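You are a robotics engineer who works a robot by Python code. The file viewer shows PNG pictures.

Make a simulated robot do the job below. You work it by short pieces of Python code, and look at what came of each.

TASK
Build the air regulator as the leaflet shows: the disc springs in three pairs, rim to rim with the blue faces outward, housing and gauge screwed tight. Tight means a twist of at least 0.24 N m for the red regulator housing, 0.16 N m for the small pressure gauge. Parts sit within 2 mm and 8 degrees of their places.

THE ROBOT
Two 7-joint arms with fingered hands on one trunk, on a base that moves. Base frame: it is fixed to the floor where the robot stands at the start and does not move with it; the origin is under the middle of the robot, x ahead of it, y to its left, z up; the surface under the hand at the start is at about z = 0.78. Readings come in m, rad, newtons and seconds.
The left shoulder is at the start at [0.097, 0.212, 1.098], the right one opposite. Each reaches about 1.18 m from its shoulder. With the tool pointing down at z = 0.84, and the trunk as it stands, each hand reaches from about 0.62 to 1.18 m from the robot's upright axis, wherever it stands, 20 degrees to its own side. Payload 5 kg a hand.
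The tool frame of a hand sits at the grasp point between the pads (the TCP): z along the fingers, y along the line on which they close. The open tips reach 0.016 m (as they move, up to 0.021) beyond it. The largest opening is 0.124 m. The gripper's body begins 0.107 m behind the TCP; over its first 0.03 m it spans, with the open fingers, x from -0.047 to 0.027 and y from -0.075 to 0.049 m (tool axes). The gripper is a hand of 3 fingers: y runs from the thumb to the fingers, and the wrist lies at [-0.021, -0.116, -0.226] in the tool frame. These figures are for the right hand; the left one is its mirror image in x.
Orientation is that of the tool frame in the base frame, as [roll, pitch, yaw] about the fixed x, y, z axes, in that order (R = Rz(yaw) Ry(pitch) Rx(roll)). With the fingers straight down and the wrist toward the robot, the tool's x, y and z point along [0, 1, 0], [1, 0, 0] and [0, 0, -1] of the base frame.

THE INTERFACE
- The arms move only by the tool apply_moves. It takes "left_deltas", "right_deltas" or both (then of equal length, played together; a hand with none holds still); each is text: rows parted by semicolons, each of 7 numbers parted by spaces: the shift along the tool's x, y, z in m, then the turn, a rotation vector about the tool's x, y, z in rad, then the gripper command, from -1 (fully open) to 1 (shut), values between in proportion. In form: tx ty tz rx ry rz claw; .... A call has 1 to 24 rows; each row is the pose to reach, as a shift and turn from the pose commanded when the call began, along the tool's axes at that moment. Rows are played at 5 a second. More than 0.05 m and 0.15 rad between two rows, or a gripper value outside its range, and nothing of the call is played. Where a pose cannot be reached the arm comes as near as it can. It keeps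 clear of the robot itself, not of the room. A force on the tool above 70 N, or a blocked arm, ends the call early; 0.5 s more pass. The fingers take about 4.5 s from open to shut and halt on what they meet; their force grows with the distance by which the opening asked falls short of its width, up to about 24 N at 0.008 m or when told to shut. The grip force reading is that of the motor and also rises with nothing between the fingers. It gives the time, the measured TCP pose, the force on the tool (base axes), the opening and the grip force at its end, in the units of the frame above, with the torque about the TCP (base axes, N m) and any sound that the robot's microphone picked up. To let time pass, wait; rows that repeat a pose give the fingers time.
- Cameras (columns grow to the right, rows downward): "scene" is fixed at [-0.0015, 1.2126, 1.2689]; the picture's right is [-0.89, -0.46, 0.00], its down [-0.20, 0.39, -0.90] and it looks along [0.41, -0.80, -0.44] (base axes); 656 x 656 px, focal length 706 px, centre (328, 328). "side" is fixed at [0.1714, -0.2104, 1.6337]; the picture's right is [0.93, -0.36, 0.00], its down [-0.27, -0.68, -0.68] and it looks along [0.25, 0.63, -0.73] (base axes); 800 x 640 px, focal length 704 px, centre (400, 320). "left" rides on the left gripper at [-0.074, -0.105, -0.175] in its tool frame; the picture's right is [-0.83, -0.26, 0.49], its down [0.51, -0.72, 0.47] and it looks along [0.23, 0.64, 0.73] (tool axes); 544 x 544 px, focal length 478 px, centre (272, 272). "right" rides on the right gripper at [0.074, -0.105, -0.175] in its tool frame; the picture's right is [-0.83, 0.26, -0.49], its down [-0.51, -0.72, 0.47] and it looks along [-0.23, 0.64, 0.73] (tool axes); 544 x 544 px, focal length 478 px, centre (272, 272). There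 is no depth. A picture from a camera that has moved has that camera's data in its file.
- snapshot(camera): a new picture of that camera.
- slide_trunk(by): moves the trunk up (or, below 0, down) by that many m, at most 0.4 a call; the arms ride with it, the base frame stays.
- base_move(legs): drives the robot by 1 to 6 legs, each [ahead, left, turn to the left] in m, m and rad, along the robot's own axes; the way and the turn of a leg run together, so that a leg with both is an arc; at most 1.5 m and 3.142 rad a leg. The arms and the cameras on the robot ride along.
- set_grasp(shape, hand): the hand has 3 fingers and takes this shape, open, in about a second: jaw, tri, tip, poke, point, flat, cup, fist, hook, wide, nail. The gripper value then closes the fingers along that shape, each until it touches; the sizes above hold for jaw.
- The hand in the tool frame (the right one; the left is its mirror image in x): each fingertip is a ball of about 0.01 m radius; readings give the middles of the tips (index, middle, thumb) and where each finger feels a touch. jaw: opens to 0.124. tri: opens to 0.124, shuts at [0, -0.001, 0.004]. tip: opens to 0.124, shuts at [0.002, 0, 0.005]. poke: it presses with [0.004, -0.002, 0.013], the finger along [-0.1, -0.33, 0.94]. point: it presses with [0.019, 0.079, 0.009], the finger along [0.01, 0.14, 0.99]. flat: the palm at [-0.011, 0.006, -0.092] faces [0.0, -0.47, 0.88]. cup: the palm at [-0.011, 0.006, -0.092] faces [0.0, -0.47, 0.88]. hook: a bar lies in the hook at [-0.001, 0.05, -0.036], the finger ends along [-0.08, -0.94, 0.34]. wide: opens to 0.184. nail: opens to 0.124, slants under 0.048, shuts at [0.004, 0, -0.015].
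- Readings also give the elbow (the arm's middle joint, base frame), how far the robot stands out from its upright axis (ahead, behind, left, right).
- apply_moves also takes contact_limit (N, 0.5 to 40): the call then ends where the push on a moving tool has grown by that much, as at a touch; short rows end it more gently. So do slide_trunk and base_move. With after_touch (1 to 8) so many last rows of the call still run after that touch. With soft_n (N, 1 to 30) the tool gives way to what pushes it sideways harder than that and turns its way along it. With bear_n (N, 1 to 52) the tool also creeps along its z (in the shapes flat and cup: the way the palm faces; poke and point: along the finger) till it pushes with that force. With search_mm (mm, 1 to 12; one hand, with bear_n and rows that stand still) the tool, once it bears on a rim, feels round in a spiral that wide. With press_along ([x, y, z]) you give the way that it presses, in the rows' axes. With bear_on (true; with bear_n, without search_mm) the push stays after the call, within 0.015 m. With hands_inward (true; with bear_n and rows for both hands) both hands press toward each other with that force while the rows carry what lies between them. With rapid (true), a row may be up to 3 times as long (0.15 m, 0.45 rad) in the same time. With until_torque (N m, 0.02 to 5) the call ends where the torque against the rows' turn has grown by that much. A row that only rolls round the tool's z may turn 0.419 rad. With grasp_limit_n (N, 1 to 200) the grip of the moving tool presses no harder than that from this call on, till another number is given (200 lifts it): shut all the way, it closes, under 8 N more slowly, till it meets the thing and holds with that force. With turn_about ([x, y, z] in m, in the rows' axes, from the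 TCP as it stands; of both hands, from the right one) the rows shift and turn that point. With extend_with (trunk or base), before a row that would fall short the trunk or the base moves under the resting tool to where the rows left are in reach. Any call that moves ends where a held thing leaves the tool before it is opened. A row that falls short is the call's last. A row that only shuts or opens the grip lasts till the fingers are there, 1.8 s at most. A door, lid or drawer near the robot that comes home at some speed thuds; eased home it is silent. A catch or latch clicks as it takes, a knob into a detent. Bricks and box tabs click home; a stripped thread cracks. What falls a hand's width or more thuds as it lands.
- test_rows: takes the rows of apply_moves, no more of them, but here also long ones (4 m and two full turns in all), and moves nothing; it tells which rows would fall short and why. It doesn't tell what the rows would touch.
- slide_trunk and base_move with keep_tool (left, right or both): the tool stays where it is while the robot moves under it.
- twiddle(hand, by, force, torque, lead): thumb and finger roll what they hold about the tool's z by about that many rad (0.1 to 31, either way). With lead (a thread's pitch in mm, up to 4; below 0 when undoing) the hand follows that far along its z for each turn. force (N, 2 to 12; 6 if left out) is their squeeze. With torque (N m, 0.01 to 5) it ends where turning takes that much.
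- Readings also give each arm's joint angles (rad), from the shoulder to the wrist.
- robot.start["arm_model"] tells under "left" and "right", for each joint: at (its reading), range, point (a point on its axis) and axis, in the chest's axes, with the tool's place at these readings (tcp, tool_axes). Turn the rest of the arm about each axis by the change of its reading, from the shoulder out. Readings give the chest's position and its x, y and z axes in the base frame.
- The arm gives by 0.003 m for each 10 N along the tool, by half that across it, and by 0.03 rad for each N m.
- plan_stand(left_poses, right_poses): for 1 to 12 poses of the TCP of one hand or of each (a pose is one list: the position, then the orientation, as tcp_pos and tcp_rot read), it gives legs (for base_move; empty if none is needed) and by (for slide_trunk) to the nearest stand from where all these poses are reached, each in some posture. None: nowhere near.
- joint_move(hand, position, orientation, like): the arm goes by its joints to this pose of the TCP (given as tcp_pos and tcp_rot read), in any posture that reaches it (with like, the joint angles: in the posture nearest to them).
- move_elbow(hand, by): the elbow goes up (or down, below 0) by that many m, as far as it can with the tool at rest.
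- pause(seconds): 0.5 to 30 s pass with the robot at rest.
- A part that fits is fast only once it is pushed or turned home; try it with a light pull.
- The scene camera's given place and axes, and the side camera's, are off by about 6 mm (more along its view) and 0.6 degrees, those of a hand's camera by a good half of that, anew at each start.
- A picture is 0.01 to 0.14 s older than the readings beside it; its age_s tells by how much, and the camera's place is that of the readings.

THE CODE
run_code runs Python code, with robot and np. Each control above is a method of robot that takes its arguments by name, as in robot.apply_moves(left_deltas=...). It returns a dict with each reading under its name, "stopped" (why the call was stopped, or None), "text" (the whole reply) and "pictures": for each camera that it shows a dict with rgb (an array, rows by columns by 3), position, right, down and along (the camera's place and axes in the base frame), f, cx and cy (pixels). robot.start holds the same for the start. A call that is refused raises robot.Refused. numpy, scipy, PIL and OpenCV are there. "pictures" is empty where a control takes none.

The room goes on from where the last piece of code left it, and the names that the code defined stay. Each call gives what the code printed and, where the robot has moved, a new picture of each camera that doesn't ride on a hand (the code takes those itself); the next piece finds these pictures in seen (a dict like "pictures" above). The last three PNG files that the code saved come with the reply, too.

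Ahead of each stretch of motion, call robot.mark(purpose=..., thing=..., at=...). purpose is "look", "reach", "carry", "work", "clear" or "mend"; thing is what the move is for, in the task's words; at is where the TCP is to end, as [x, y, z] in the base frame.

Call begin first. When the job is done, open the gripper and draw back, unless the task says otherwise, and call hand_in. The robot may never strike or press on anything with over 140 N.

Request:
begin()

```text
The code runs in /workdir/runs/start0.
clock: 0.0
left_tcp_pos: [0.4192, 0.5216, 1.0635]
left_tcp_rot: [3.141, 0.0, 1.57]
left_ft_force: [-1.0, -0.1, 0.5]
left_moment: [-0.01, 0.0, -0.01]
left_gripper_width: 0.1238
left_gripper_force: 0.1
left_shape: jaw
left_fingertips: [[-0.0083, 0.0712, 0.0045], [0.0164, 0.0714, 0.005], [-0.0001, -0.072, 0.002]]
left_joint angles: [0.225, 1.169, 1.257, 2.318, 1.545, -1.838, 0.374]
left_elbow: [0.0497, 0.6664, 0.9489]
right_tcp_pos: [0.6913, 0.0385, 1.0754]
right_tcp_rot: [-3.141, 0.0, 1.57]
right_ft_force: [-1.1, 0.0, 0.5]
right_moment: [0.02, -0.02, 0.0]
right_gripper_width: 0.1237
right_gripper_force: 0.0
right_shape: jaw
right_fingertips: [[0.0085, 0.0712, 0.0049], [-0.0161, 0.0721, 0.0056], [-0.0001, -0.0718, 0.0016]]
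right_joint angles: [2.091, 0.377, -0.986, 1.969, 0.976, -2.011, 1.246]
right_elbow: [0.5522, -0.36, 1.0734]
trunk travel left (down, up): [-0.287, 0.277]
robot x, y, heading: [-0.0038, 0.0009, -0.002]
stands out: [0.788, 0.296, 0.745, 0.447]
chest position: [0.0799, 0.0011, 1.1101]
chest axes: [[0.8132, 0.0, -0.5821], [0.0, 1.0, 0.0], [0.5821, 0.0, 0.8132]]
at 0 s; pictures: scene, side
```

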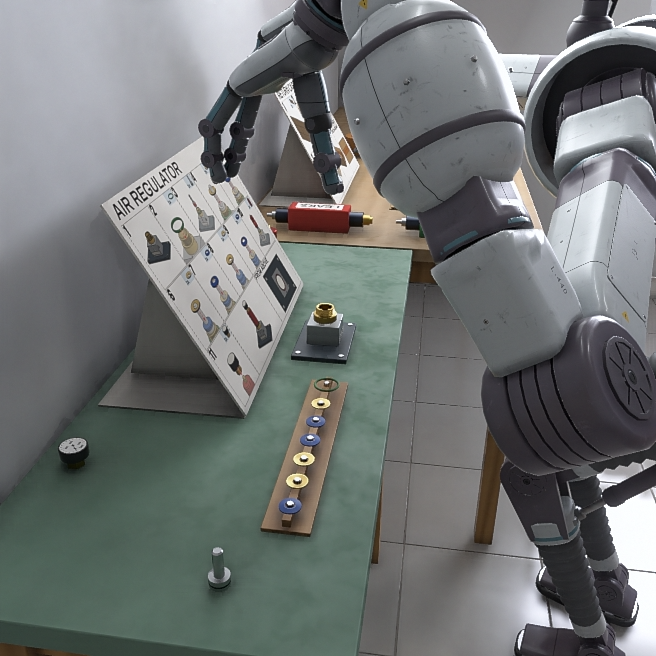

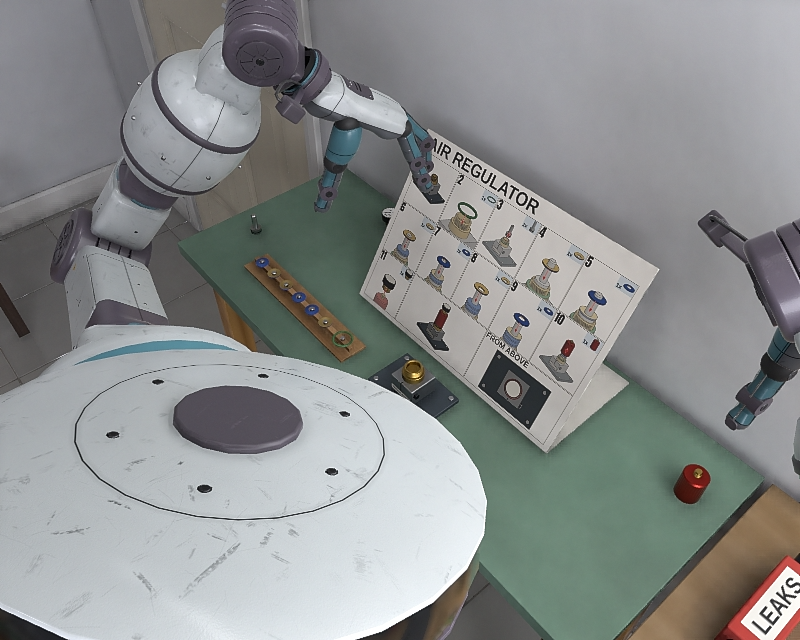

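```python
import numpy as np, json, os
from PIL import Image
print(os.getcwd(), os.listdir('.'))
print({k:v for k,v in robot.start.items() if k not in('pictures','text')})
P0=dict(robot.start['pictures'])
for c in ['left','right']:
    r=robot.snapshot(camera=c)
    P0.update(r['pictures'])
for k,p in P0.items():
    print(k,{a:b for a,b in p.items() if a!='rgb'})
    Image.fromarray(p['rgb']).save(f'{k}0.png')
def crop(p,box,s,name):
    im=Image.fromarray(p['rgb']).crop(box); im=im.resize((int(im.width*s),int(im.height*s)),Image.LANCZOS); im.save(name)
crop(P0['side'],(350,120,670,460),4,'c1.png')
```

```text
/workdir/runs/start0 ['now.json', '.link', '.new', '.mark', '.shown', 'printed.txt', 'pics']
{'stopped': None, 'clock': 0.0, 'left_tcp_pos': [0.4192, 0.5216, 1.0635], 'left_tcp_rot': [3.141, 0.0, 1.57], 'left_ft_force': [-1.0, -0.1, 0.5], 'left_moment': [-0.01, 0.0, -0.01], 'left_gripper_width': 0.1238, 'left_gripper_force': 0.1, 'left_shape': 'jaw', 'left_fingertips': [[-0.0083, 0.0712, 0.0045], [0.0164, 0.0714, 0.005], [-0.0001, -0.072, 0.002]], 'left_joint angles': [0.225, 1.169, 1.257, 2.318, 1.545, -1.838, 0.374], 'left_elbow': [0.0497, 0.6664, 0.9489], 'right_tcp_pos': [0.6913, 0.0385, 1.0754], 'right_tcp_rot': [-3.141, 0.0, 1.57], 'right_ft_force': [-1.1, 0.0, 0.5], 'right_moment': [0.02, -0.02, 0.0], 'right_gripper_width': 0.1237, 'right_gripper_force': 0.0, 'right_shape': 'jaw', 'right_fingertips': [[0.0085, 0.0712, 0.0049], [-0.0161, 0.0721, 0.0056], [-0.0001, -0.0718, 0.0016]], 'right_joint angles': [2.091, 0.377, -0.986, 1.969, 0.976, -2.011, 1.246], 'right_elbow': [0.5522, -0.36, 1.0734], 'trunk travel left (down, up)': [-0.287, 0.277], 'robot x, y, heading': [-0.0038, 0.0009, -0.002], 'stands out': [0.788, 0.296, 0.745, 0.447], 'chest position': [0.0799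, 0.0011, 1.1101], 'chest axes': [[0.8132, 0.0, -0.5821], [0.0, 1.0, 0.0], [0.5821, 0.0, 0.8132]], 'arm_model': {'left': {'at': [0.22567, 1.16885, 1.25716, 2.3171, 1.54409, -1.83713, 0.37298], 'range': [[-1.15192, 2.96706], [-0.40143, 2.56563], [-2.56563, 2.56563], [0.03491, 2.51327], [-2.86234, 2.86234], [-2.00713, 2.00713], [-3.00197, 3.00197]], 'point': [[0.02, 0.1279, 0.0], [0.02, 0.2117, 0.0], [0.0326, 0.3438, -0.0547], [0.0656, 0.6654, -0.1493], [0.073, 0.649, -0.0046], [0.0782, 0.5434, 0.2765], [0.1307, 0.5434, 0.2601]], 'axis': [[0.0, -1.0, 0.0], [0.9746, 0.0, 0.2238], [-0.0875, -0.9203, 0.3812], [0.9906, -0.1207, -0.0638], [-0.0175, 0.3516, -0.936], [-0.109, -0.9312, -0.3478], [-0.9543, 0.0, 0.299]], 'slides': [False, False, False, False, False, False, False], 'tcp': [0.3036, 0.5221, 0.1606], 'tool_axes': [[0.0, 1.0, 0.0001], [0.8131, 0.0, 0.5822], [0.5822, 0.0, -0.8131]]}, 'right': {'at': [2.09038, 0.37717, -0.98681, 1.96856, 0.97634, -2.00992, 1.24599], 'range': [[-1.15192, 2.96706], [-0.40143, 2.56563], [-2.56563, 2.56563], [0.03491, 2.51327], [-2.86234, 2.86234], [-2.00713, 2.00713], [-3.00197, 3.00197]], 'point': [[0.02, -0.128, 0.0], [0.02, -0.2117, 0.0], [0.1358, -0.2646, 0.0662], [0.4058, -0.3601, 0.2435], [0.3874, -0.2402, 0.3245], [0.2916, 0.0173, 0.4455], [0.344, 0.0173, 0.4291]], 'axis': [[0.0, -1.0, 0.0], [0.4965, 0.0, -0.8681], [0.8071, -0.3683, 0.4616], [-0.5904, -0.5126, 0.6234], [-0.3191, 0.8578, 0.403], [0.2835, -0.3194, 0.9042], [0.9542, -0.0002, -0.2992]], 'slides': [False, False, False, False, False, False, False], 'tcp': [0.517, 0.0386, 0.3295], 'tool_axes': [[0.0003, 1.0, 0.0002], [0.8132, -0.0003, 0.582], [0.582, 0.0, -0.8132]]}}}
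scene {'position': array([-0.0015,  1.2126,  1.2689]), 'right': array([-0.8903, -0.4555,  0.    ]), 'down': array([-0.2009,  0.3926, -0.8975]), 'along': array([ 0.4088, -0.799 , -0.441 ]), 'f': 705.7, 'cx': 328.0, 'cy': 328.0, 'age_s': 0.113}
right {'position': array([0.5874, 0.1133, 1.2514]), 'right': array([ 0.2619, -0.8302,  0.4922]), 'down': array([-0.7222, -0.5069, -0.4708]), 'along': array([ 0.6403, -0.2321, -0.7322]), 'f': 478.0, 'cx': 272.0, 'cy': 272.0, 'age_s': 0.017}
left {'position': array([0.3152, 0.4489, 1.2375]), 'right': array([-0.2627, -0.83  , -0.4921]), 'down': array([-0.7219,  0.5074, -0.4706]), 'along': array([ 0.6403,  0.2316, -0.7324]), 'f': 478.0, 'cx': 272.0, 'cy': 272.0, 'age_s': 0.029}
side {'position': array([ 0.1714, -0.2104,  1.6337]), 'right': array([ 0.931, -0.365,  0.   ]), 'down': array([-0.2674, -0.682 , -0.6807]), 'along': array([ 0.2485,  0.6337, -0.7326]), 'f': 703.5, 'cx': 400.0, 'cy': 320.0, 'age_s': 0.066}
at 0 s; pictures: left0.png, side0.png, c1.png
```

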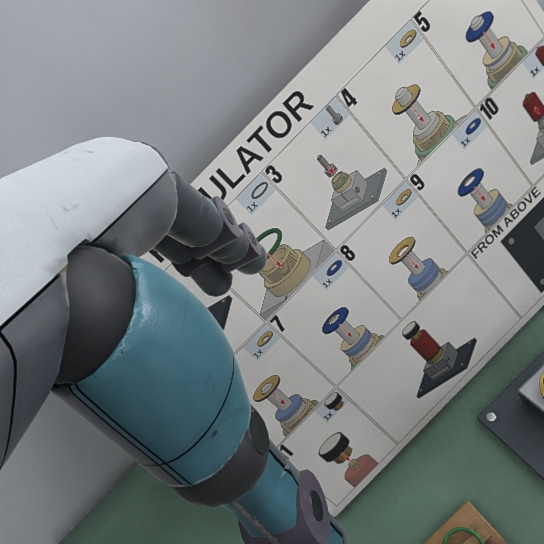

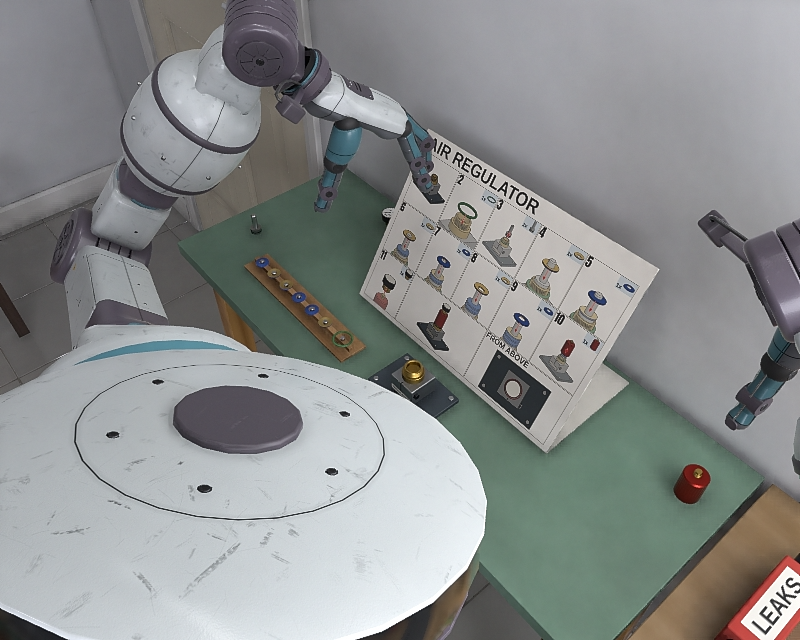

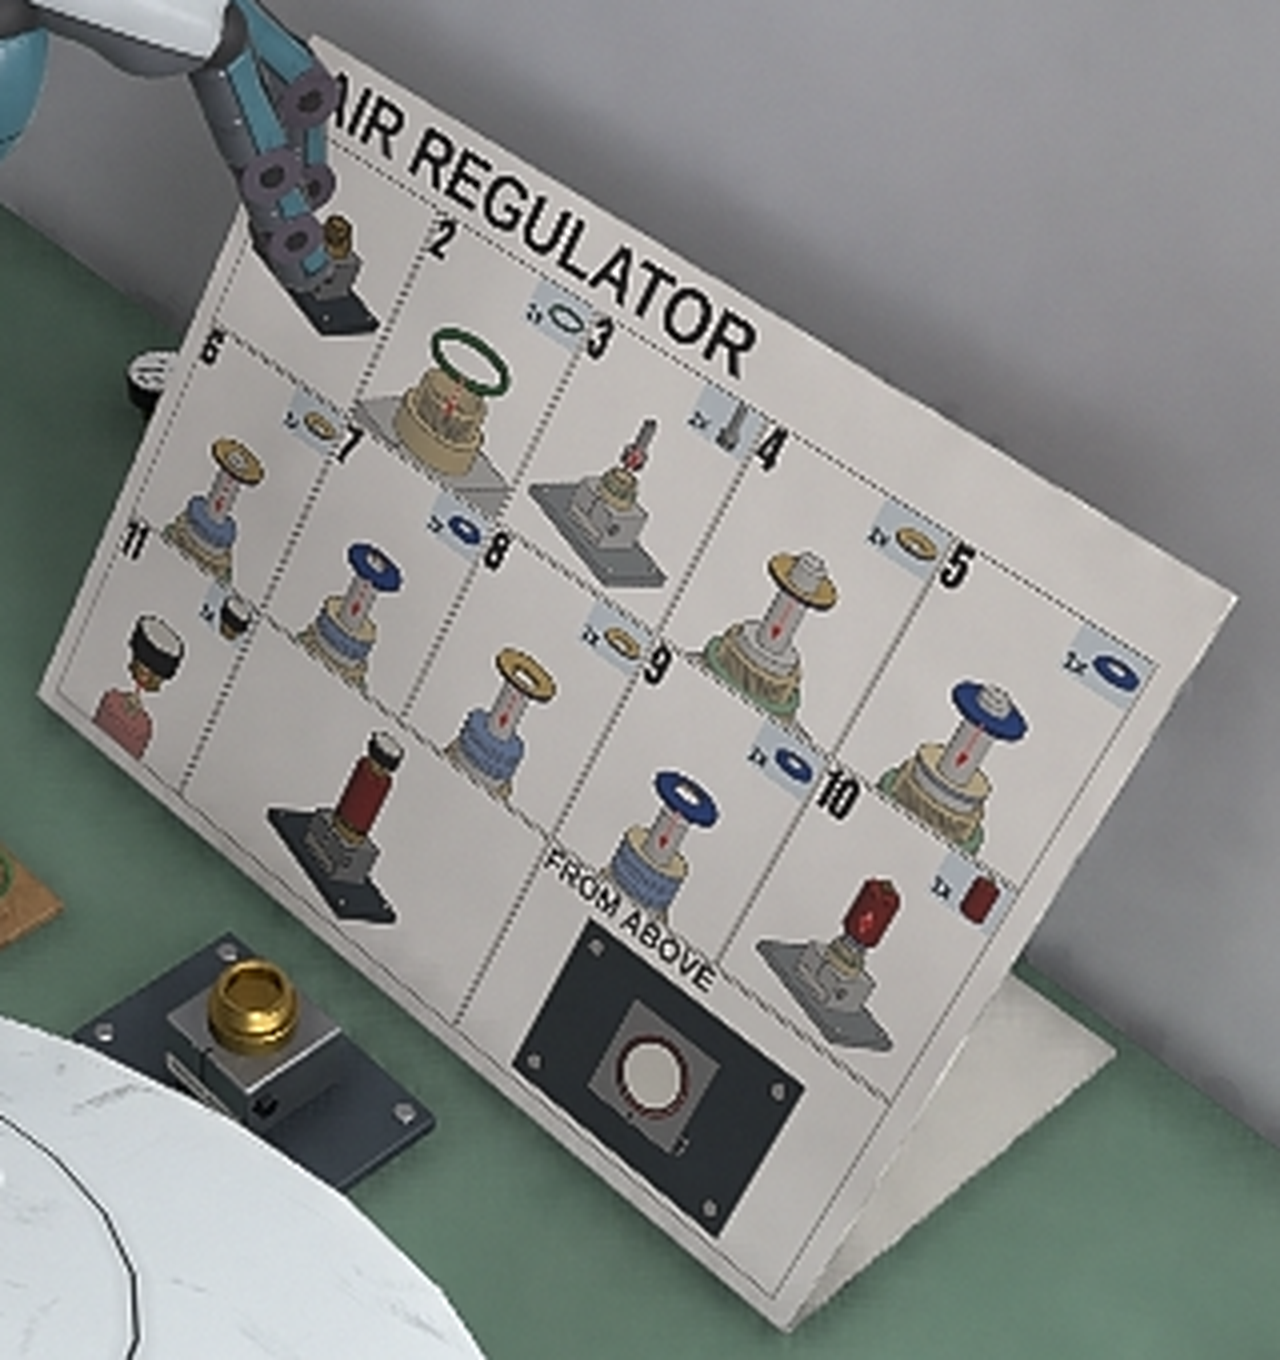

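```python
crop(P0['scene'],(240,280,380,550),5,'c1.png')
crop(P0['side'],(230,200,470,430),5,'c2.png')
crop(P0['left'],(230,0,544,544),2.5,'c3.png')
```

```text
at 0 s; pictures: c1.png, c2.png, c3.png
```

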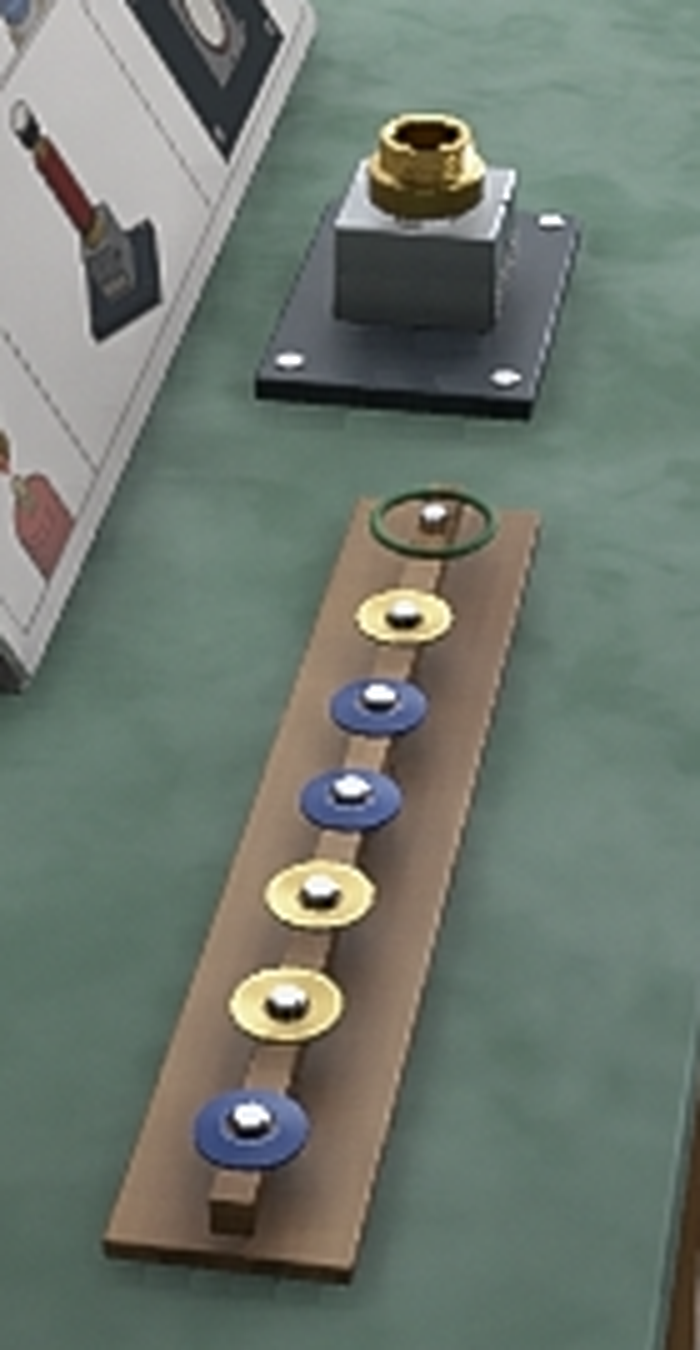

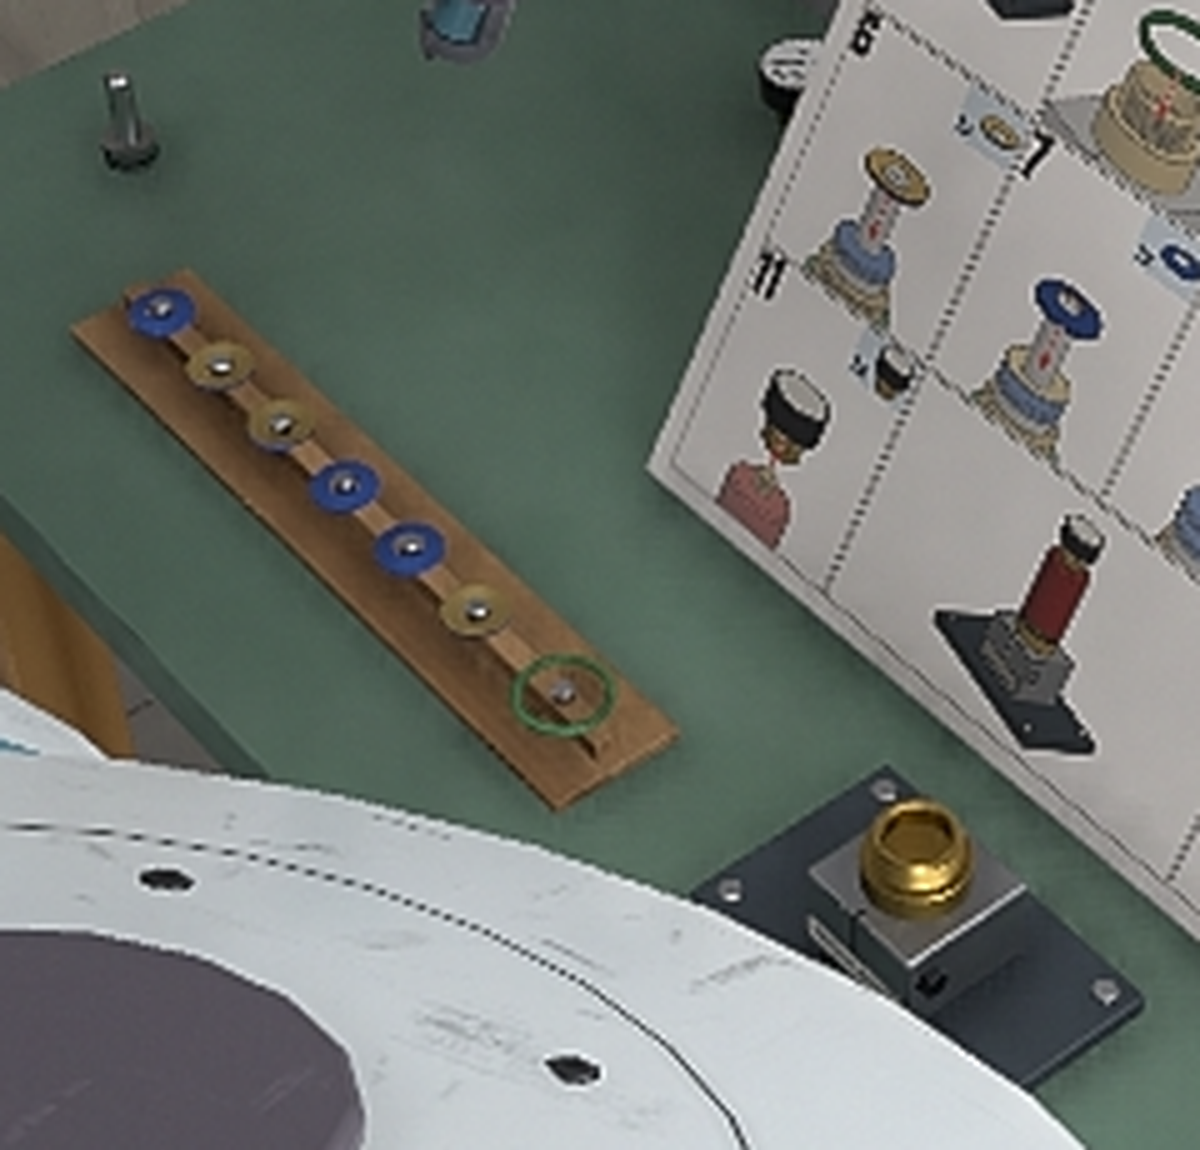

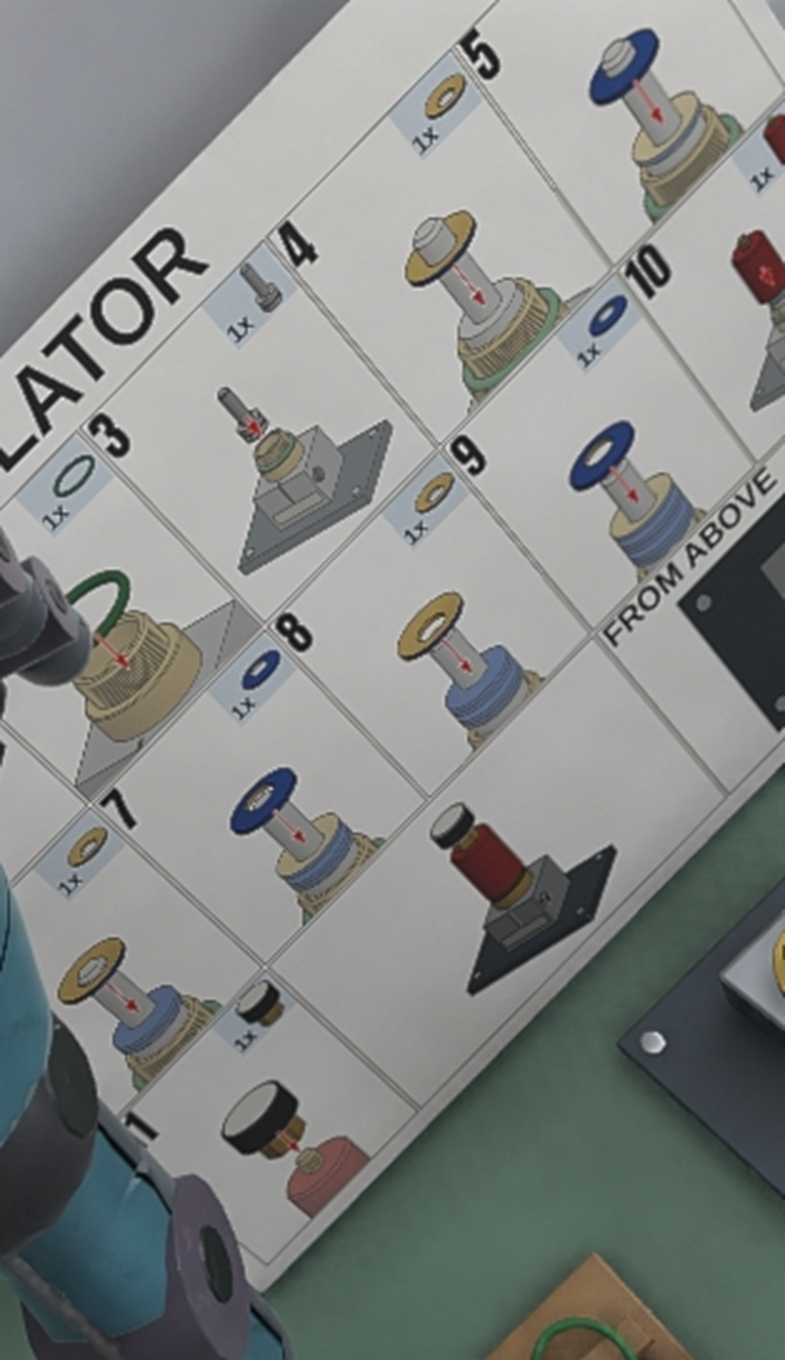

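View /workdir/runs/start0/right0.png

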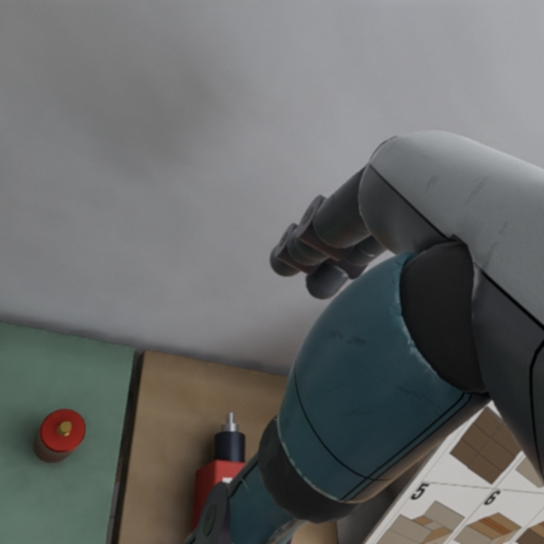

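```python
from scipy.spatial.transform import Rotation as Rot
np.set_printoptions(precision=4,suppress=True,linewidth=160)
def ray(p,uv):
    d=np.array(p['along'])+np.array(p['right'])*(uv[0]-p['cx'])/p['f']+np.array(p['down'])*(uv[1]-p['cy'])/p['f']
    return np.array(p['position'],float),d/np.linalg.norm(d)
def onz(p,uv,z):
    o,d=ray(p,uv); return o+d*(z-o[2])/d[2]
def proj(p,X):
    v=np.array(X)-p['position']; z=v@p['along']
    return np.stack([p['cx']+p['f']*(v@p['right'])/z,p['cy']+p['f']*(v@p['down'])/z],-1)
def tri(obs):
    A=np.zeros((3,3));b=np.zeros(3);rs=[ray(p,uv) for p,uv in obs]
    for o,d in rs:
        M=np.eye(3)-np.outer(d,d);A+=M;b+=M@o
    X=np.linalg.solve(A,b)
    return X,[round(float(np.linalg.norm((np.eye(3)-np.outer(d,d))@(X-o))),4) for o,d in rs]
sc=lambda x,y:(240+x/5,280+y/5)
sd=lambda x,y:(230+x/5,200+y/5)
F={'peg0':(sc(434,514),sd(563,690)),'peg1':(sc(403,611),sd(478,608)),'peg2':(sc(379,694),sd(410,545)),'peg3':(sc(350,787),sd(345,483)),'peg4':(sc(320,886),sd(281,423)),'peg5':(sc(286,997),sd(221,364)),'peg6':(sc(250,1115),sd(161,307)),
'neck':(sc(427,132),sd(918,835)),'rackc1':(sc(362,497),sd(679,735)),'rackc2':(sc(541,513),sd(558,806)),'rackc3':(sc(104,1240),sd(188,268)),'rackc4':(sc(353,1269),sd(70,327)),
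'scr1':(sc(289,359),sd(884,789)),'scr2':(sc(506,377),sd(730,889)),'stemtop':((217.5,550),sd(118,80)),'gauge':((73,446),sd(800,62))}
for k,(a,b) in F.items():
    print(k,*tri([(P0['scene'],a),(P0['side'],b)]))
print(tri([(P0['right'],(65,427)),(P0['side'],(698,471))]))
print('scr1',tri([(P0['scene'],F['scr1'][0]),(P0['side'],F['scr1'][1]),(P0['left'],(491,417))]))
print('leaf tl',tri([(P0['scene'],(101,204)),(P0['side'],(428,129))]))
print('leaf bl',tri([(P0['scene'],(245,416)),(P0['side'],(360,294))]))
print('leaf br',tri([(P0['scene'],(302,284)),(P0['side'],(546,452))]))
crop(P0['scene'],(40,420,260,610),5,'c1.png')
crop(P0['side'],(650,440,740,520),8,'c2.png')
crop(P0['right'],(10,390,110,480),8,'c3.png')
```

```text
peg0 [0.3579 0.5088 0.8002] [0.0024, 0.0024]
peg1 [0.3437 0.5532 0.7995] [0.0025, 0.0025]
peg2 [0.3314 0.5885 0.7994] [0.0027, 0.0027]
peg3 [0.3196 0.6247 0.7989] [0.0028, 0.0028]
peg4 [0.3075 0.6606 0.7988] [0.003, 0.003]
peg5 [0.2957 0.697  0.7983] [0.0029, 0.0029]
peg6 [0.2836 0.733  0.7985] [0.003, 0.003]
neck [0.4261 0.381  0.8433] [0.0021, 0.0021]
rackc1 [0.3895 0.4893 0.7865] [0.0027, 0.0027]
rackc2 [0.3438 0.4748 0.7867] [0.0018, 0.0018]
rackc3 [0.2991 0.7648 0.7852] [0.0027, 0.0027]
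rackc4 [0.2521 0.7492 0.785 ] [0.0024, 0.0024]
scr1 [0.4398 0.4399 0.7929] [0.0026, 0.0026]
scr2 [0.3811 0.4201 0.7924] [0.0019, 0.0019]
stemtop [0.2962 0.8372 0.8189] [0.0035, 0.0035]
gauge [0.5377 0.7698 0.8075] [0.0032, 0.0032]
(array([0.7028, 0.0962, 0.8308]), [0.0043, 0.0043])
scr1 (array([0.4384, 0.4454, 0.7926]), [0.0042, 0.0054, 0.0058])
leaf tl (array([0.5589, 0.6558, 1.0476]), [0.004, 0.004])
leaf bl (array([0.4207, 0.6059, 0.7863]), [0.0033, 0.0033])
leaf br (array([0.5585, 0.2126, 0.7904]), [0.0031, 0.0031])
at 0 s; pictures: c1.png, c2.png, c3.png
```

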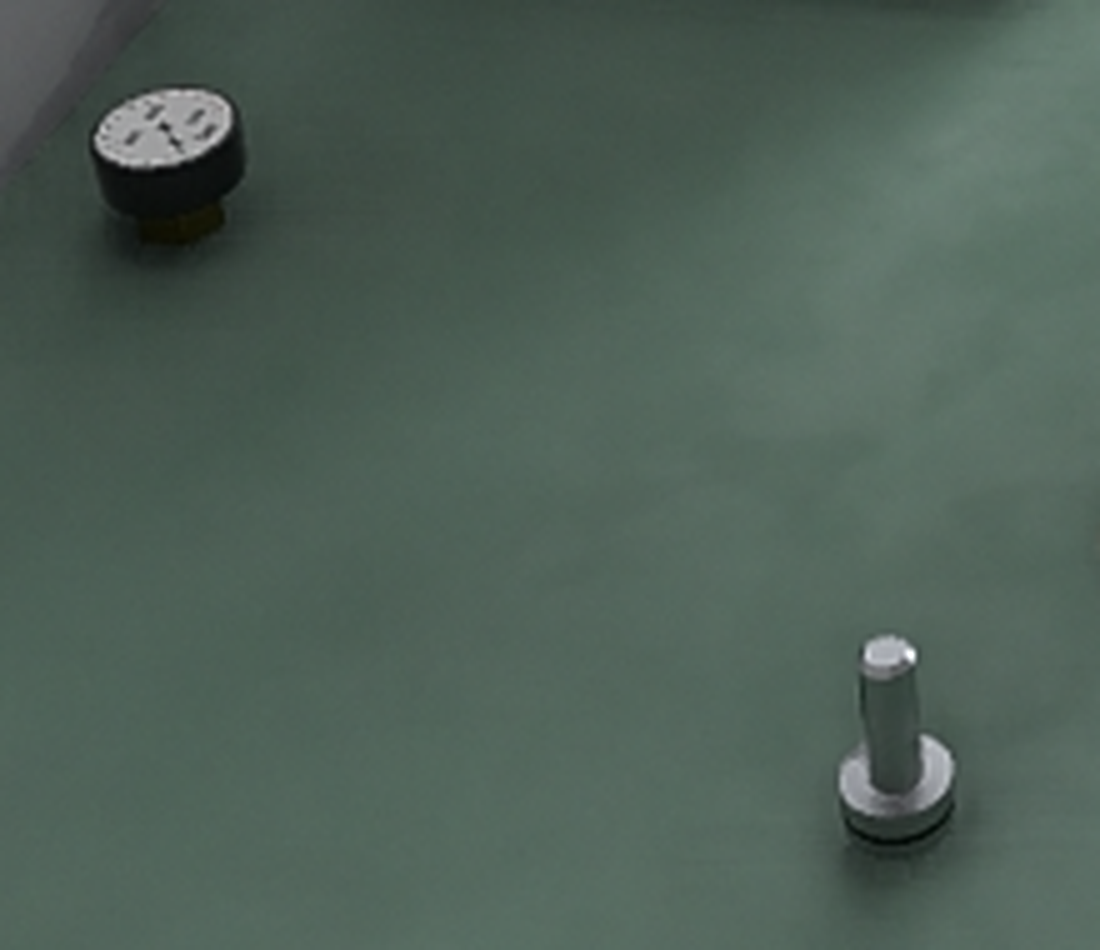

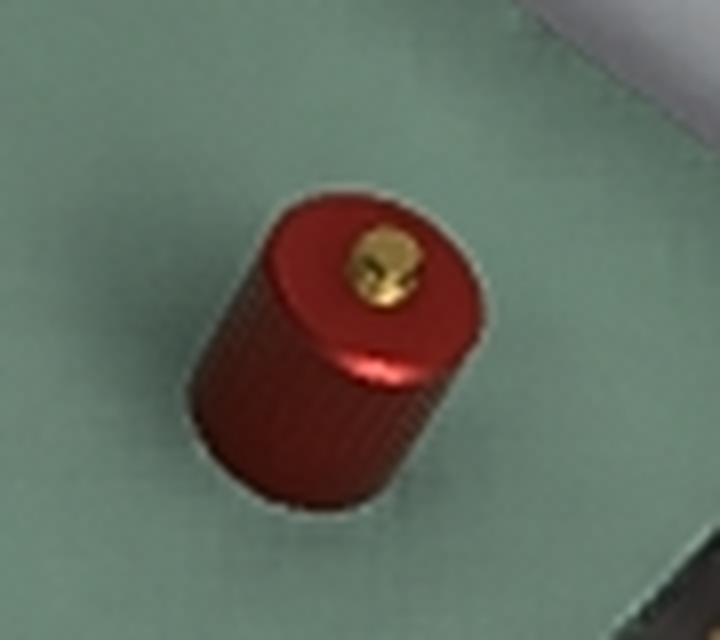

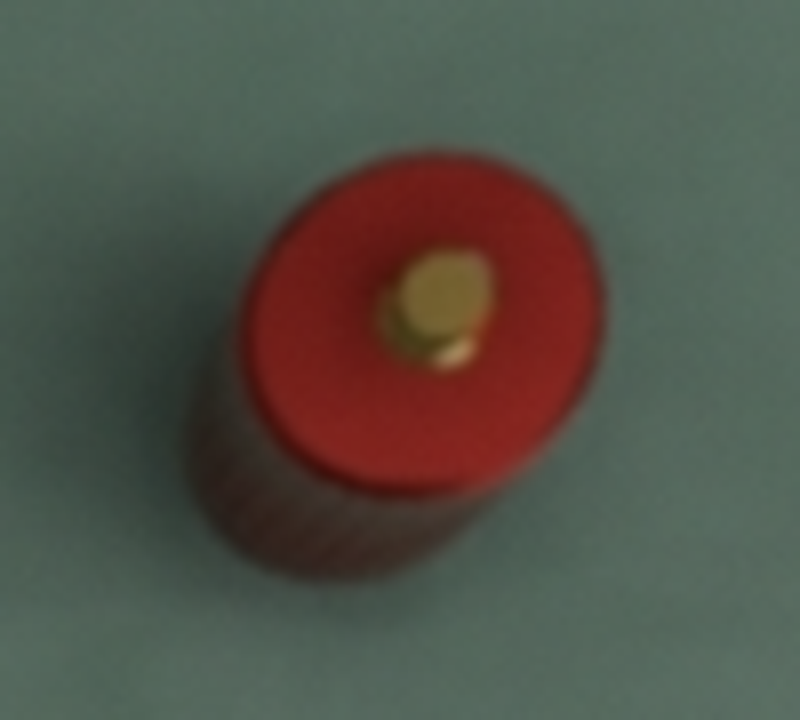

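```python
pegs=np.array([tri([(P0['scene'],F[f'peg{i}'][0]),(P0['side'],F[f'peg{i}'][1])])[0] for i in range(7)])
d=pegs[6]-pegs[0]; TH=np.arctan2(d[1],d[0])-np.pi/2; print(TH,np.degrees(TH))
def pose(p,yaw): return [float(p[0]),float(p[1]),float(p[2]),np.pi,0.0,float(np.pi/2+yaw)]
neck=np.array([0.426,0.383,0.843]); stem=np.array([0.296,0.837,0.812]); gauge=np.array([0.538,0.77,0.802]); hous=np.array([0.703,0.096,0.812])
for yaw in [TH-0.5,TH-0.25,TH,TH+0.25,TH+0.5]:
    L=[pose(pegs[0],yaw),pose(pegs[6],yaw),pose(stem,yaw),pose(neck,yaw),pose(neck+[0,0,0.08],yaw),pose(gauge,yaw)]
    print(round(yaw,2),[ (lambda r:(r.get('legs'),r.get('by')) if r else None)(robot.plan_stand(left_poses=[l])) for l in L])
L=[pose(pegs[0],TH),pose(pegs[6],TH),pose(stem,TH),pose(neck,TH),pose(neck+[0,0,0.08],TH),pose(gauge,TH)]
print(robot.plan_stand(left_poses=L))
for yr in [0.3,0.6,0.9,1.2]:
    print(yr,robot.plan_stand(left_poses=L,right_poses=[pose(hous,yr),pose(neck+[0,0,0.03],yr),pose(neck+[0,0,0.08],yr)]))
print(robot.plan_stand(left_poses=L+[pose(hous,-0.3)]))
# bench edges
for uv in [(411,250),(360,650)]: print(onz(P0['scene'],uv,0.78))
for uv in [(179,243),(608,640),(764,481),(338,168)]: print(onz(P0['side'],uv,0.78))
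```

```text
0.32019132868975175 18.345611770608887
-0.18 [([], 0.0), ([], 0.0), ([], 0.0), ([[-0.075, 0.0, 0.0]], 0.0), ([[-0.075, 0.0, 0.0]], 0.0), ([], 0.0)]
0.07 [([], 0.1), ([], 0.0), ([], 0.0), ([], 0.2), ([], -0.2), ([], 0.0)]
0.32 [([], 0.1), ([], 0.0), ([], 0.0), ([], 0.2), ([[-0.075, -0.075, 0.0]], 0.0), ([], 0.0)]
0.57 [([], 0.2), ([], 0.0), ([], 0.0), ([], 0.2), ([[-0.075, -0.075, 0.0]], 0.0), ([], 0.0)]
0.82 [([], 0.2), ([], 0.0), ([], 0.0), ([], 0.2), ([[-0.075, -0.075, 0.0]], 0.0), ([], 0.0)]
{'stopped': None, 'text': 'legs: [[-0.075, -0.075, 0.0]]\nby: 0.0', 'legs': [[-0.075, -0.075, 0.0]], 'by': 0.0, 'pictures': {}}
0.3 {'stopped': None, 'text': 'legs: [[-0.075, -0.075, 0.0]]\nby: 0.0', 'legs': [[-0.075, -0.075, 0.0]], 'by': 0.0, 'pictures': {}}
0.6 {'stopped': None, 'text': 'legs: [[-0.075, -0.075, 0.0]]\nby: 0.0', 'legs': [[-0.075, -0.075, 0.0]], 'by': 0.0, 'pictures': {}}
0.9 {'stopped': None, 'text': 'legs: [[-0.075, -0.075, 0.0]]\nby: 0.0', 'legs': [[-0.075, -0.075, 0.0]], 'by': 0.0, 'pictures': {}}
1.2 {'stopped': None, 'text': 'legs: [[-0.075, -0.075, 0.0]]\nby: 0.0', 'legs': [[-0.075, -0.075, 0.0]], 'by': 0.0, 'pictures': {}}
{'stopped': None, 'text': 'legs: [[-0.075, -0.075, 0.0]]\nby: 0.0', 'legs': [[-0.075, -0.075, 0.0]], 'by': 0.0, 'pictures': {}}
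[ 0.4652 -0.069   0.78  ]
[0.1576 0.8444 0.78  ]
[0.1523 0.8572 0.78  ]
[ 0.5008 -0.0338  0.78  ]
[0.8143 0.0671 0.78  ]
[0.4983 0.9753 0.78  ]
at 0 s; pictures: scene, side
```

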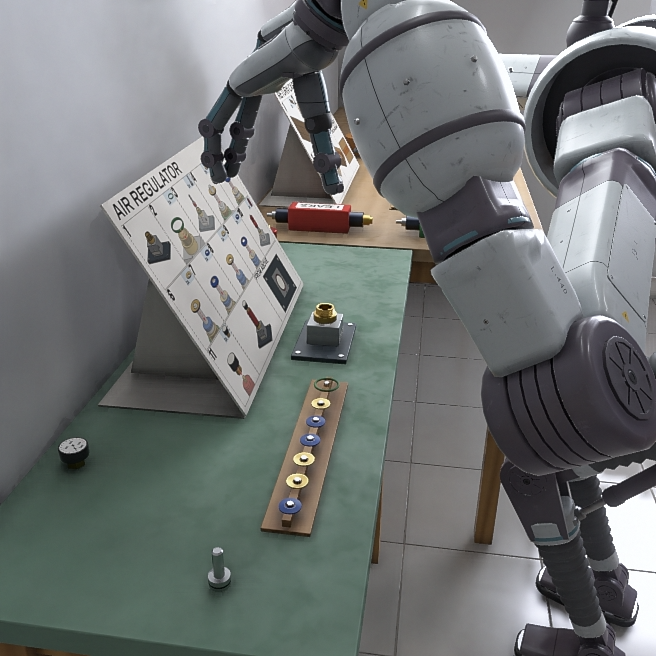

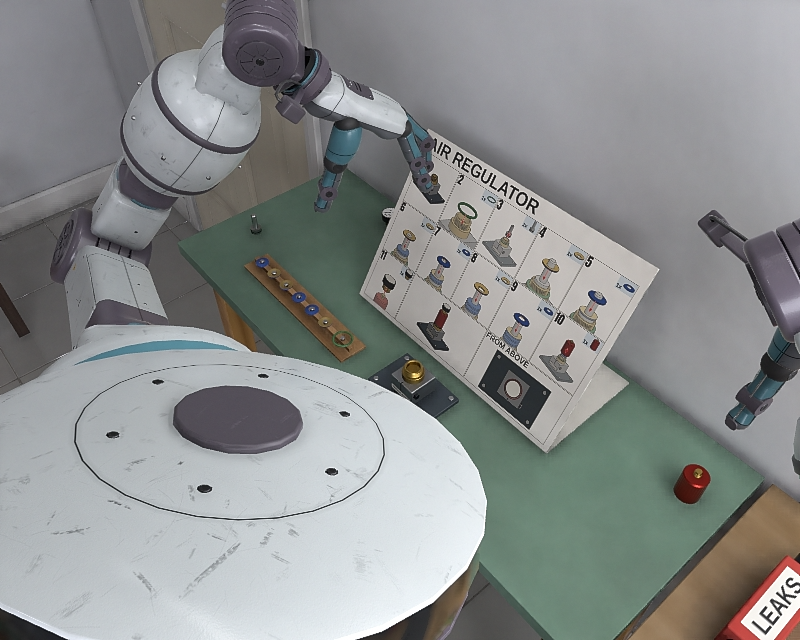

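```python
from scipy.optimize import least_squares, minimize
AM=robot.start['arm_model']
def fk(hand,q):
    m=AM[hand]; R=np.eye(3); t=np.zeros(3); pts=[]
    for i in range(7):
        p=np.array(m['point'][i]); a=np.array(m['axis'][i]); a=a/np.linalg.norm(a)
        pts.append(R@p+t)
        Ri=Rot.from_rotvec(a*(q[i]-m['at'][i])).as_matrix()
        t=R@(p-Ri@p)+t; R=R@Ri
    return R@np.array(m['tcp'])+t, R@np.array(m['tool_axes']).T, np.array(pts)
C0=np.array(robot.start['chest position']); RC0=np.array(robot.start['chest axes']).T
def Rz(a): return Rot.from_euler('z',a).as_matrix()
def Rdown(yaw): return Rot.from_euler('xyz',[np.pi,0,np.pi/2+yaw]).as_matrix()
def chest(st):
    return Rz(st[2])@C0+[st[0],st[1],0], Rz(st[2])@RC0
def ik(hand,p,R,ch,q0=None):
    c,Rc=ch; m=AM[hand]; rg=np.array(m['range']); q0=np.array(m['at'] if q0 is None else q0)
    pl=Rc.T@(np.array(p)-c); Rl=Rc.T@R
    def f(q):
        a,b,_=fk(hand,q)
        mar=np.minimum(q-rg[:,0],rg[:,1]-q)
        return np.r_[(a-pl)*10,Rot.from_matrix(b@Rl.T).as_rotvec()*2,0.03*np.exp(-mar/0.25),0.002*(q-q0)]
    s=least_squares(f,q0,max_nfev=40); q=s.x
    mar=np.minimum(q-rg[:,0],rg[:,1]-q)
    return q,np.linalg.norm(s.fun[:6]),mar,(Rc@fk(hand,q)[2].T).T+c
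for st in [(0,0,0),(-0.075,-0.075,0),(-0.15,0,0),(-0.2,0.1,0.32),(-0.25,0.2,0.32),(-0.28,0.15,0.32)]:
    ch=chest(st); print('stand',st)
    for n,h,p,y in [('ring','left',pegs[0],TH),('stem','left',stem,TH),('neck','left',neck,TH),('neckhi','left',neck+[0,0,.09],TH),('gauge','left',gauge,TH),('housL','left',hous,0),('hous','right',hous,TH),('neckR','right',neck+[0,0,.03],TH+0.3)]:
        q,e,mar,pts=ik(h,p,Rdown(y),ch)
        print('  ',n,np.round(q,2),round(e,3),round(mar.min(),2),mar.argmin(),np.round(pts[3],2))
```

```text
stand (0, 0, 0)
   ring [-0.38  0.72  1.09  2.58  0.95 -1.32  0.53] 0.002 -0.07 3 [-0.18  0.55  0.9 ]
   stem [-0.33  0.76  1.36  1.84  1.34 -1.27 -0.23] 0.0 0.68 3 [-0.16  0.57  0.91]
   neck [-0.42  1.24  1.01  2.72  0.86 -1.44  1.17] 0.006 -0.21 3 [-0.    0.67  1.02]
   neckhi [-0.5   1.31  1.42  2.71  1.18 -1.55  1.17] 0.006 -0.19 3 [0.02 0.68 1.06]
   gauge [-0.07  1.12  0.9   1.78  1.15 -1.15  0.19] 0.0 0.73 3 [-0.    0.66  0.95]
   housL [ 1.97  0.81 -1.45  2.14  0.79 -1.46  1.34] 0.0 0.37 3 [0.44 0.54 1.02]
   hous [ 2.1   0.48 -1.6   1.98  0.85 -1.31  1.28] 0.0 0.53 3 [ 0.54 -0.4   1.06]
   neckR [ 2.27 -0.18 -1.61  1.98  0.97 -1.48  1.6 ] 0.0 0.22 1 [ 0.56 -0.09  1.13]
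stand (-0.075, -0.075, 0)
   ring [-0.29  0.89  1.04  2.35  0.99 -1.27  0.49] 0.0 0.17 3 [-0.19  0.53  0.92]
   stem [-0.23  0.97  1.25  1.56  1.35 -1.23 -0.29] 0.0 0.78 5 [-0.15  0.55  0.93]
   neck [-0.29  1.26  0.94  2.48  0.92 -1.35  0.99] 0.001 0.04 3 [-0.06  0.6   1.01]
   neckhi [-0.39  1.33  1.26  2.47  1.14 -1.46  0.97] 0.001 0.04 3 [-0.04  0.61  1.05]
   gauge [ 0.13  1.34  0.61  1.45  1.31 -1.    0.08] 0.0 1.01 5 [0.   0.61 1.  ]
   housL [ 1.73  0.84 -1.12  1.97  0.77 -1.43  1.02] 0.0 0.54 3 [0.33 0.47 0.96]
   hous [ 2.07  0.29 -1.55  1.69  0.87 -1.28  1.16] 0.0 0.69 1 [ 0.49 -0.39  1.04]
   neckR [ 2.21 -0.27 -1.58  1.68  0.95 -1.41  1.38] 0.0 0.14 1 [ 0.47 -0.13  1.11]
stand (-0.15, 0, 0)
   ring [-0.22  1.15  0.83  2.37  0.87 -1.27  0.83] 0.0 0.14 3 [-0.16  0.66  0.97]
   stem [-0.18  1.01  1.13  1.72  1.25 -1.2  -0.05] 0.0 0.79 3 [-0.21  0.63  0.93]
   neck [-0.14  1.65  0.65  2.41  0.89 -1.27  1.36] 0.001 0.1 3 [0.01 0.69 1.12]
   neckhi [ 0.15  1.67  0.6   2.41  1.11 -1.37  1.27] 0.001 0.11 3 [0.   0.69 1.15]
   gauge [ 0.7   1.24  0.16  1.5   1.09 -1.14  0.21] 0.0 0.87 5 [-0.01  0.67  0.95]
   housL [ 1.81  0.63 -1.18  1.73  0.75 -1.42  1.  ] 0.0 0.59 5 [0.33 0.47 0.96]
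   hous [ 2.01  0.38 -1.44  1.57  0.89 -1.21  0.93] 0.0 0.78 1 [ 0.4  -0.35  1.02]
   neckR [ 2.2  -0.08 -1.58  1.75  0.96 -1.35  1.28] 0.0 0.32 1 [ 0.42 -0.14  1.1 ]
stand (-0.2, 0.1, 0.32)
   ring [ 1.57  1.05 -1.04  2.27  0.75 -1.45  1.11] 0.0 0.24 3 [-0.09  0.78  0.96]
   stem [ 0.82  1.19 -0.03  1.86  1.07 -1.22  0.3 ] 0.0 0.65 3 [-0.25  0.78  0.93]
   neck [ 2.12  0.78 -1.57  2.19  0.87 -1.47  1.45] 0.0 0.33 3 [0.07 0.74 1.07]
   neckhi [ 2.3   0.78 -1.55  2.18  1.05 -1.5   1.42] 0.0 0.33 3 [0.07 0.74 1.14]
   gauge [ 1.47  0.75 -0.53  1.46  0.78 -1.33  0.3 ] 0.0 0.68 5 [0.   0.72 0.88]
   housL [-1.04  3.11  1.57  1.27  0.93 -1.13  1.06] 0.101 -0.55 1 [0.28 0.46 1.05]
   hous [ 1.57  0.84 -0.83  1.72  0.81 -1.35  0.66] 0.0 0.66 5 [ 0.34 -0.3   0.92]
   neckR [ 2.21  0.53 -1.59  2.07  0.96 -1.36  1.31] 0.0 0.45 3 [ 0.43 -0.14  1.1 ]
stand (-0.25, 0.2, 0.32)
   ring [ 1.95  0.85 -1.48  2.21  0.76 -1.46  1.38] 0.0 0.3 3 [-0.01  0.86  1.02]
   stem [ 1.06  1.12 -0.31  1.98  0.93 -1.31  0.52] 0.0 0.53 3 [-0.24  0.88  0.92]
   neck [ 2.22  0.52 -1.67  2.05  0.91 -1.47  1.59] 0.0 0.46 3 [0.12 0.77 1.11]
   neckhi [ 2.36  0.52 -1.62  2.04  1.07 -1.51  1.55] 0.0 0.47 3 [0.11 0.76 1.17]
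   gauge [ 1.56  0.66 -0.69  1.49  0.71 -1.36  0.48] 0.0 0.65 5 [0.   0.8  0.89]
   housL [-1.06  3.27  1.57  1.09  0.9  -1.01  1.07] 0.387 -0.71 1 [0.25 0.49 1.05]
   hous [ 1.37  0.75 -0.39  1.59  0.73 -1.43  0.3 ] 0.0 0.58 5 [ 0.26 -0.18  0.86]
   neckR [ 2.12  0.77 -1.49  2.12  0.97 -1.31  1.11] 0.0 0.39 3 [ 0.35 -0.14  1.08]
stand (-0.28, 0.15, 0.32)
   ring [ 1.8   0.87 -1.27  2.12  0.75 -1.45  1.2 ] 0.0 0.4 3 [-0.07  0.81  0.98]
   stem [ 1.14  1.06 -0.32  1.82  0.95 -1.31  0.39] 0.0 0.69 3 [-0.24  0.82  0.91]
   neck [ 2.14  0.59 -1.57  1.98  0.88 -1.45  1.43] 0.0 0.53 3 [0.07 0.74 1.08]
   neckhi [ 2.3   0.59 -1.56  1.97  1.04 -1.48  1.41] 0.0 0.52 5 [0.07 0.74 1.14]
   gauge [ 1.63  0.64 -0.7   1.3   0.75 -1.28  0.37] 0.0 0.72 5 [-0.01  0.74  0.91]
   housL [-1.05  3.25  1.57  1.01  0.94 -0.97  0.97] 0.349 -0.69 1 [0.22 0.45 1.05]
   hous [ 1.82  0.91 -1.14  1.48  1.   -1.13  0.57] 0.0 0.88 5 [ 0.28 -0.26  1.  ]
   neckR [ 2.12  0.66 -1.49  1.98  0.97 -1.3   1.08] 0.0 0.53 3 [ 0.34 -0.14  1.07]
at 0 s; pictures: none, as the robot has not moved
```

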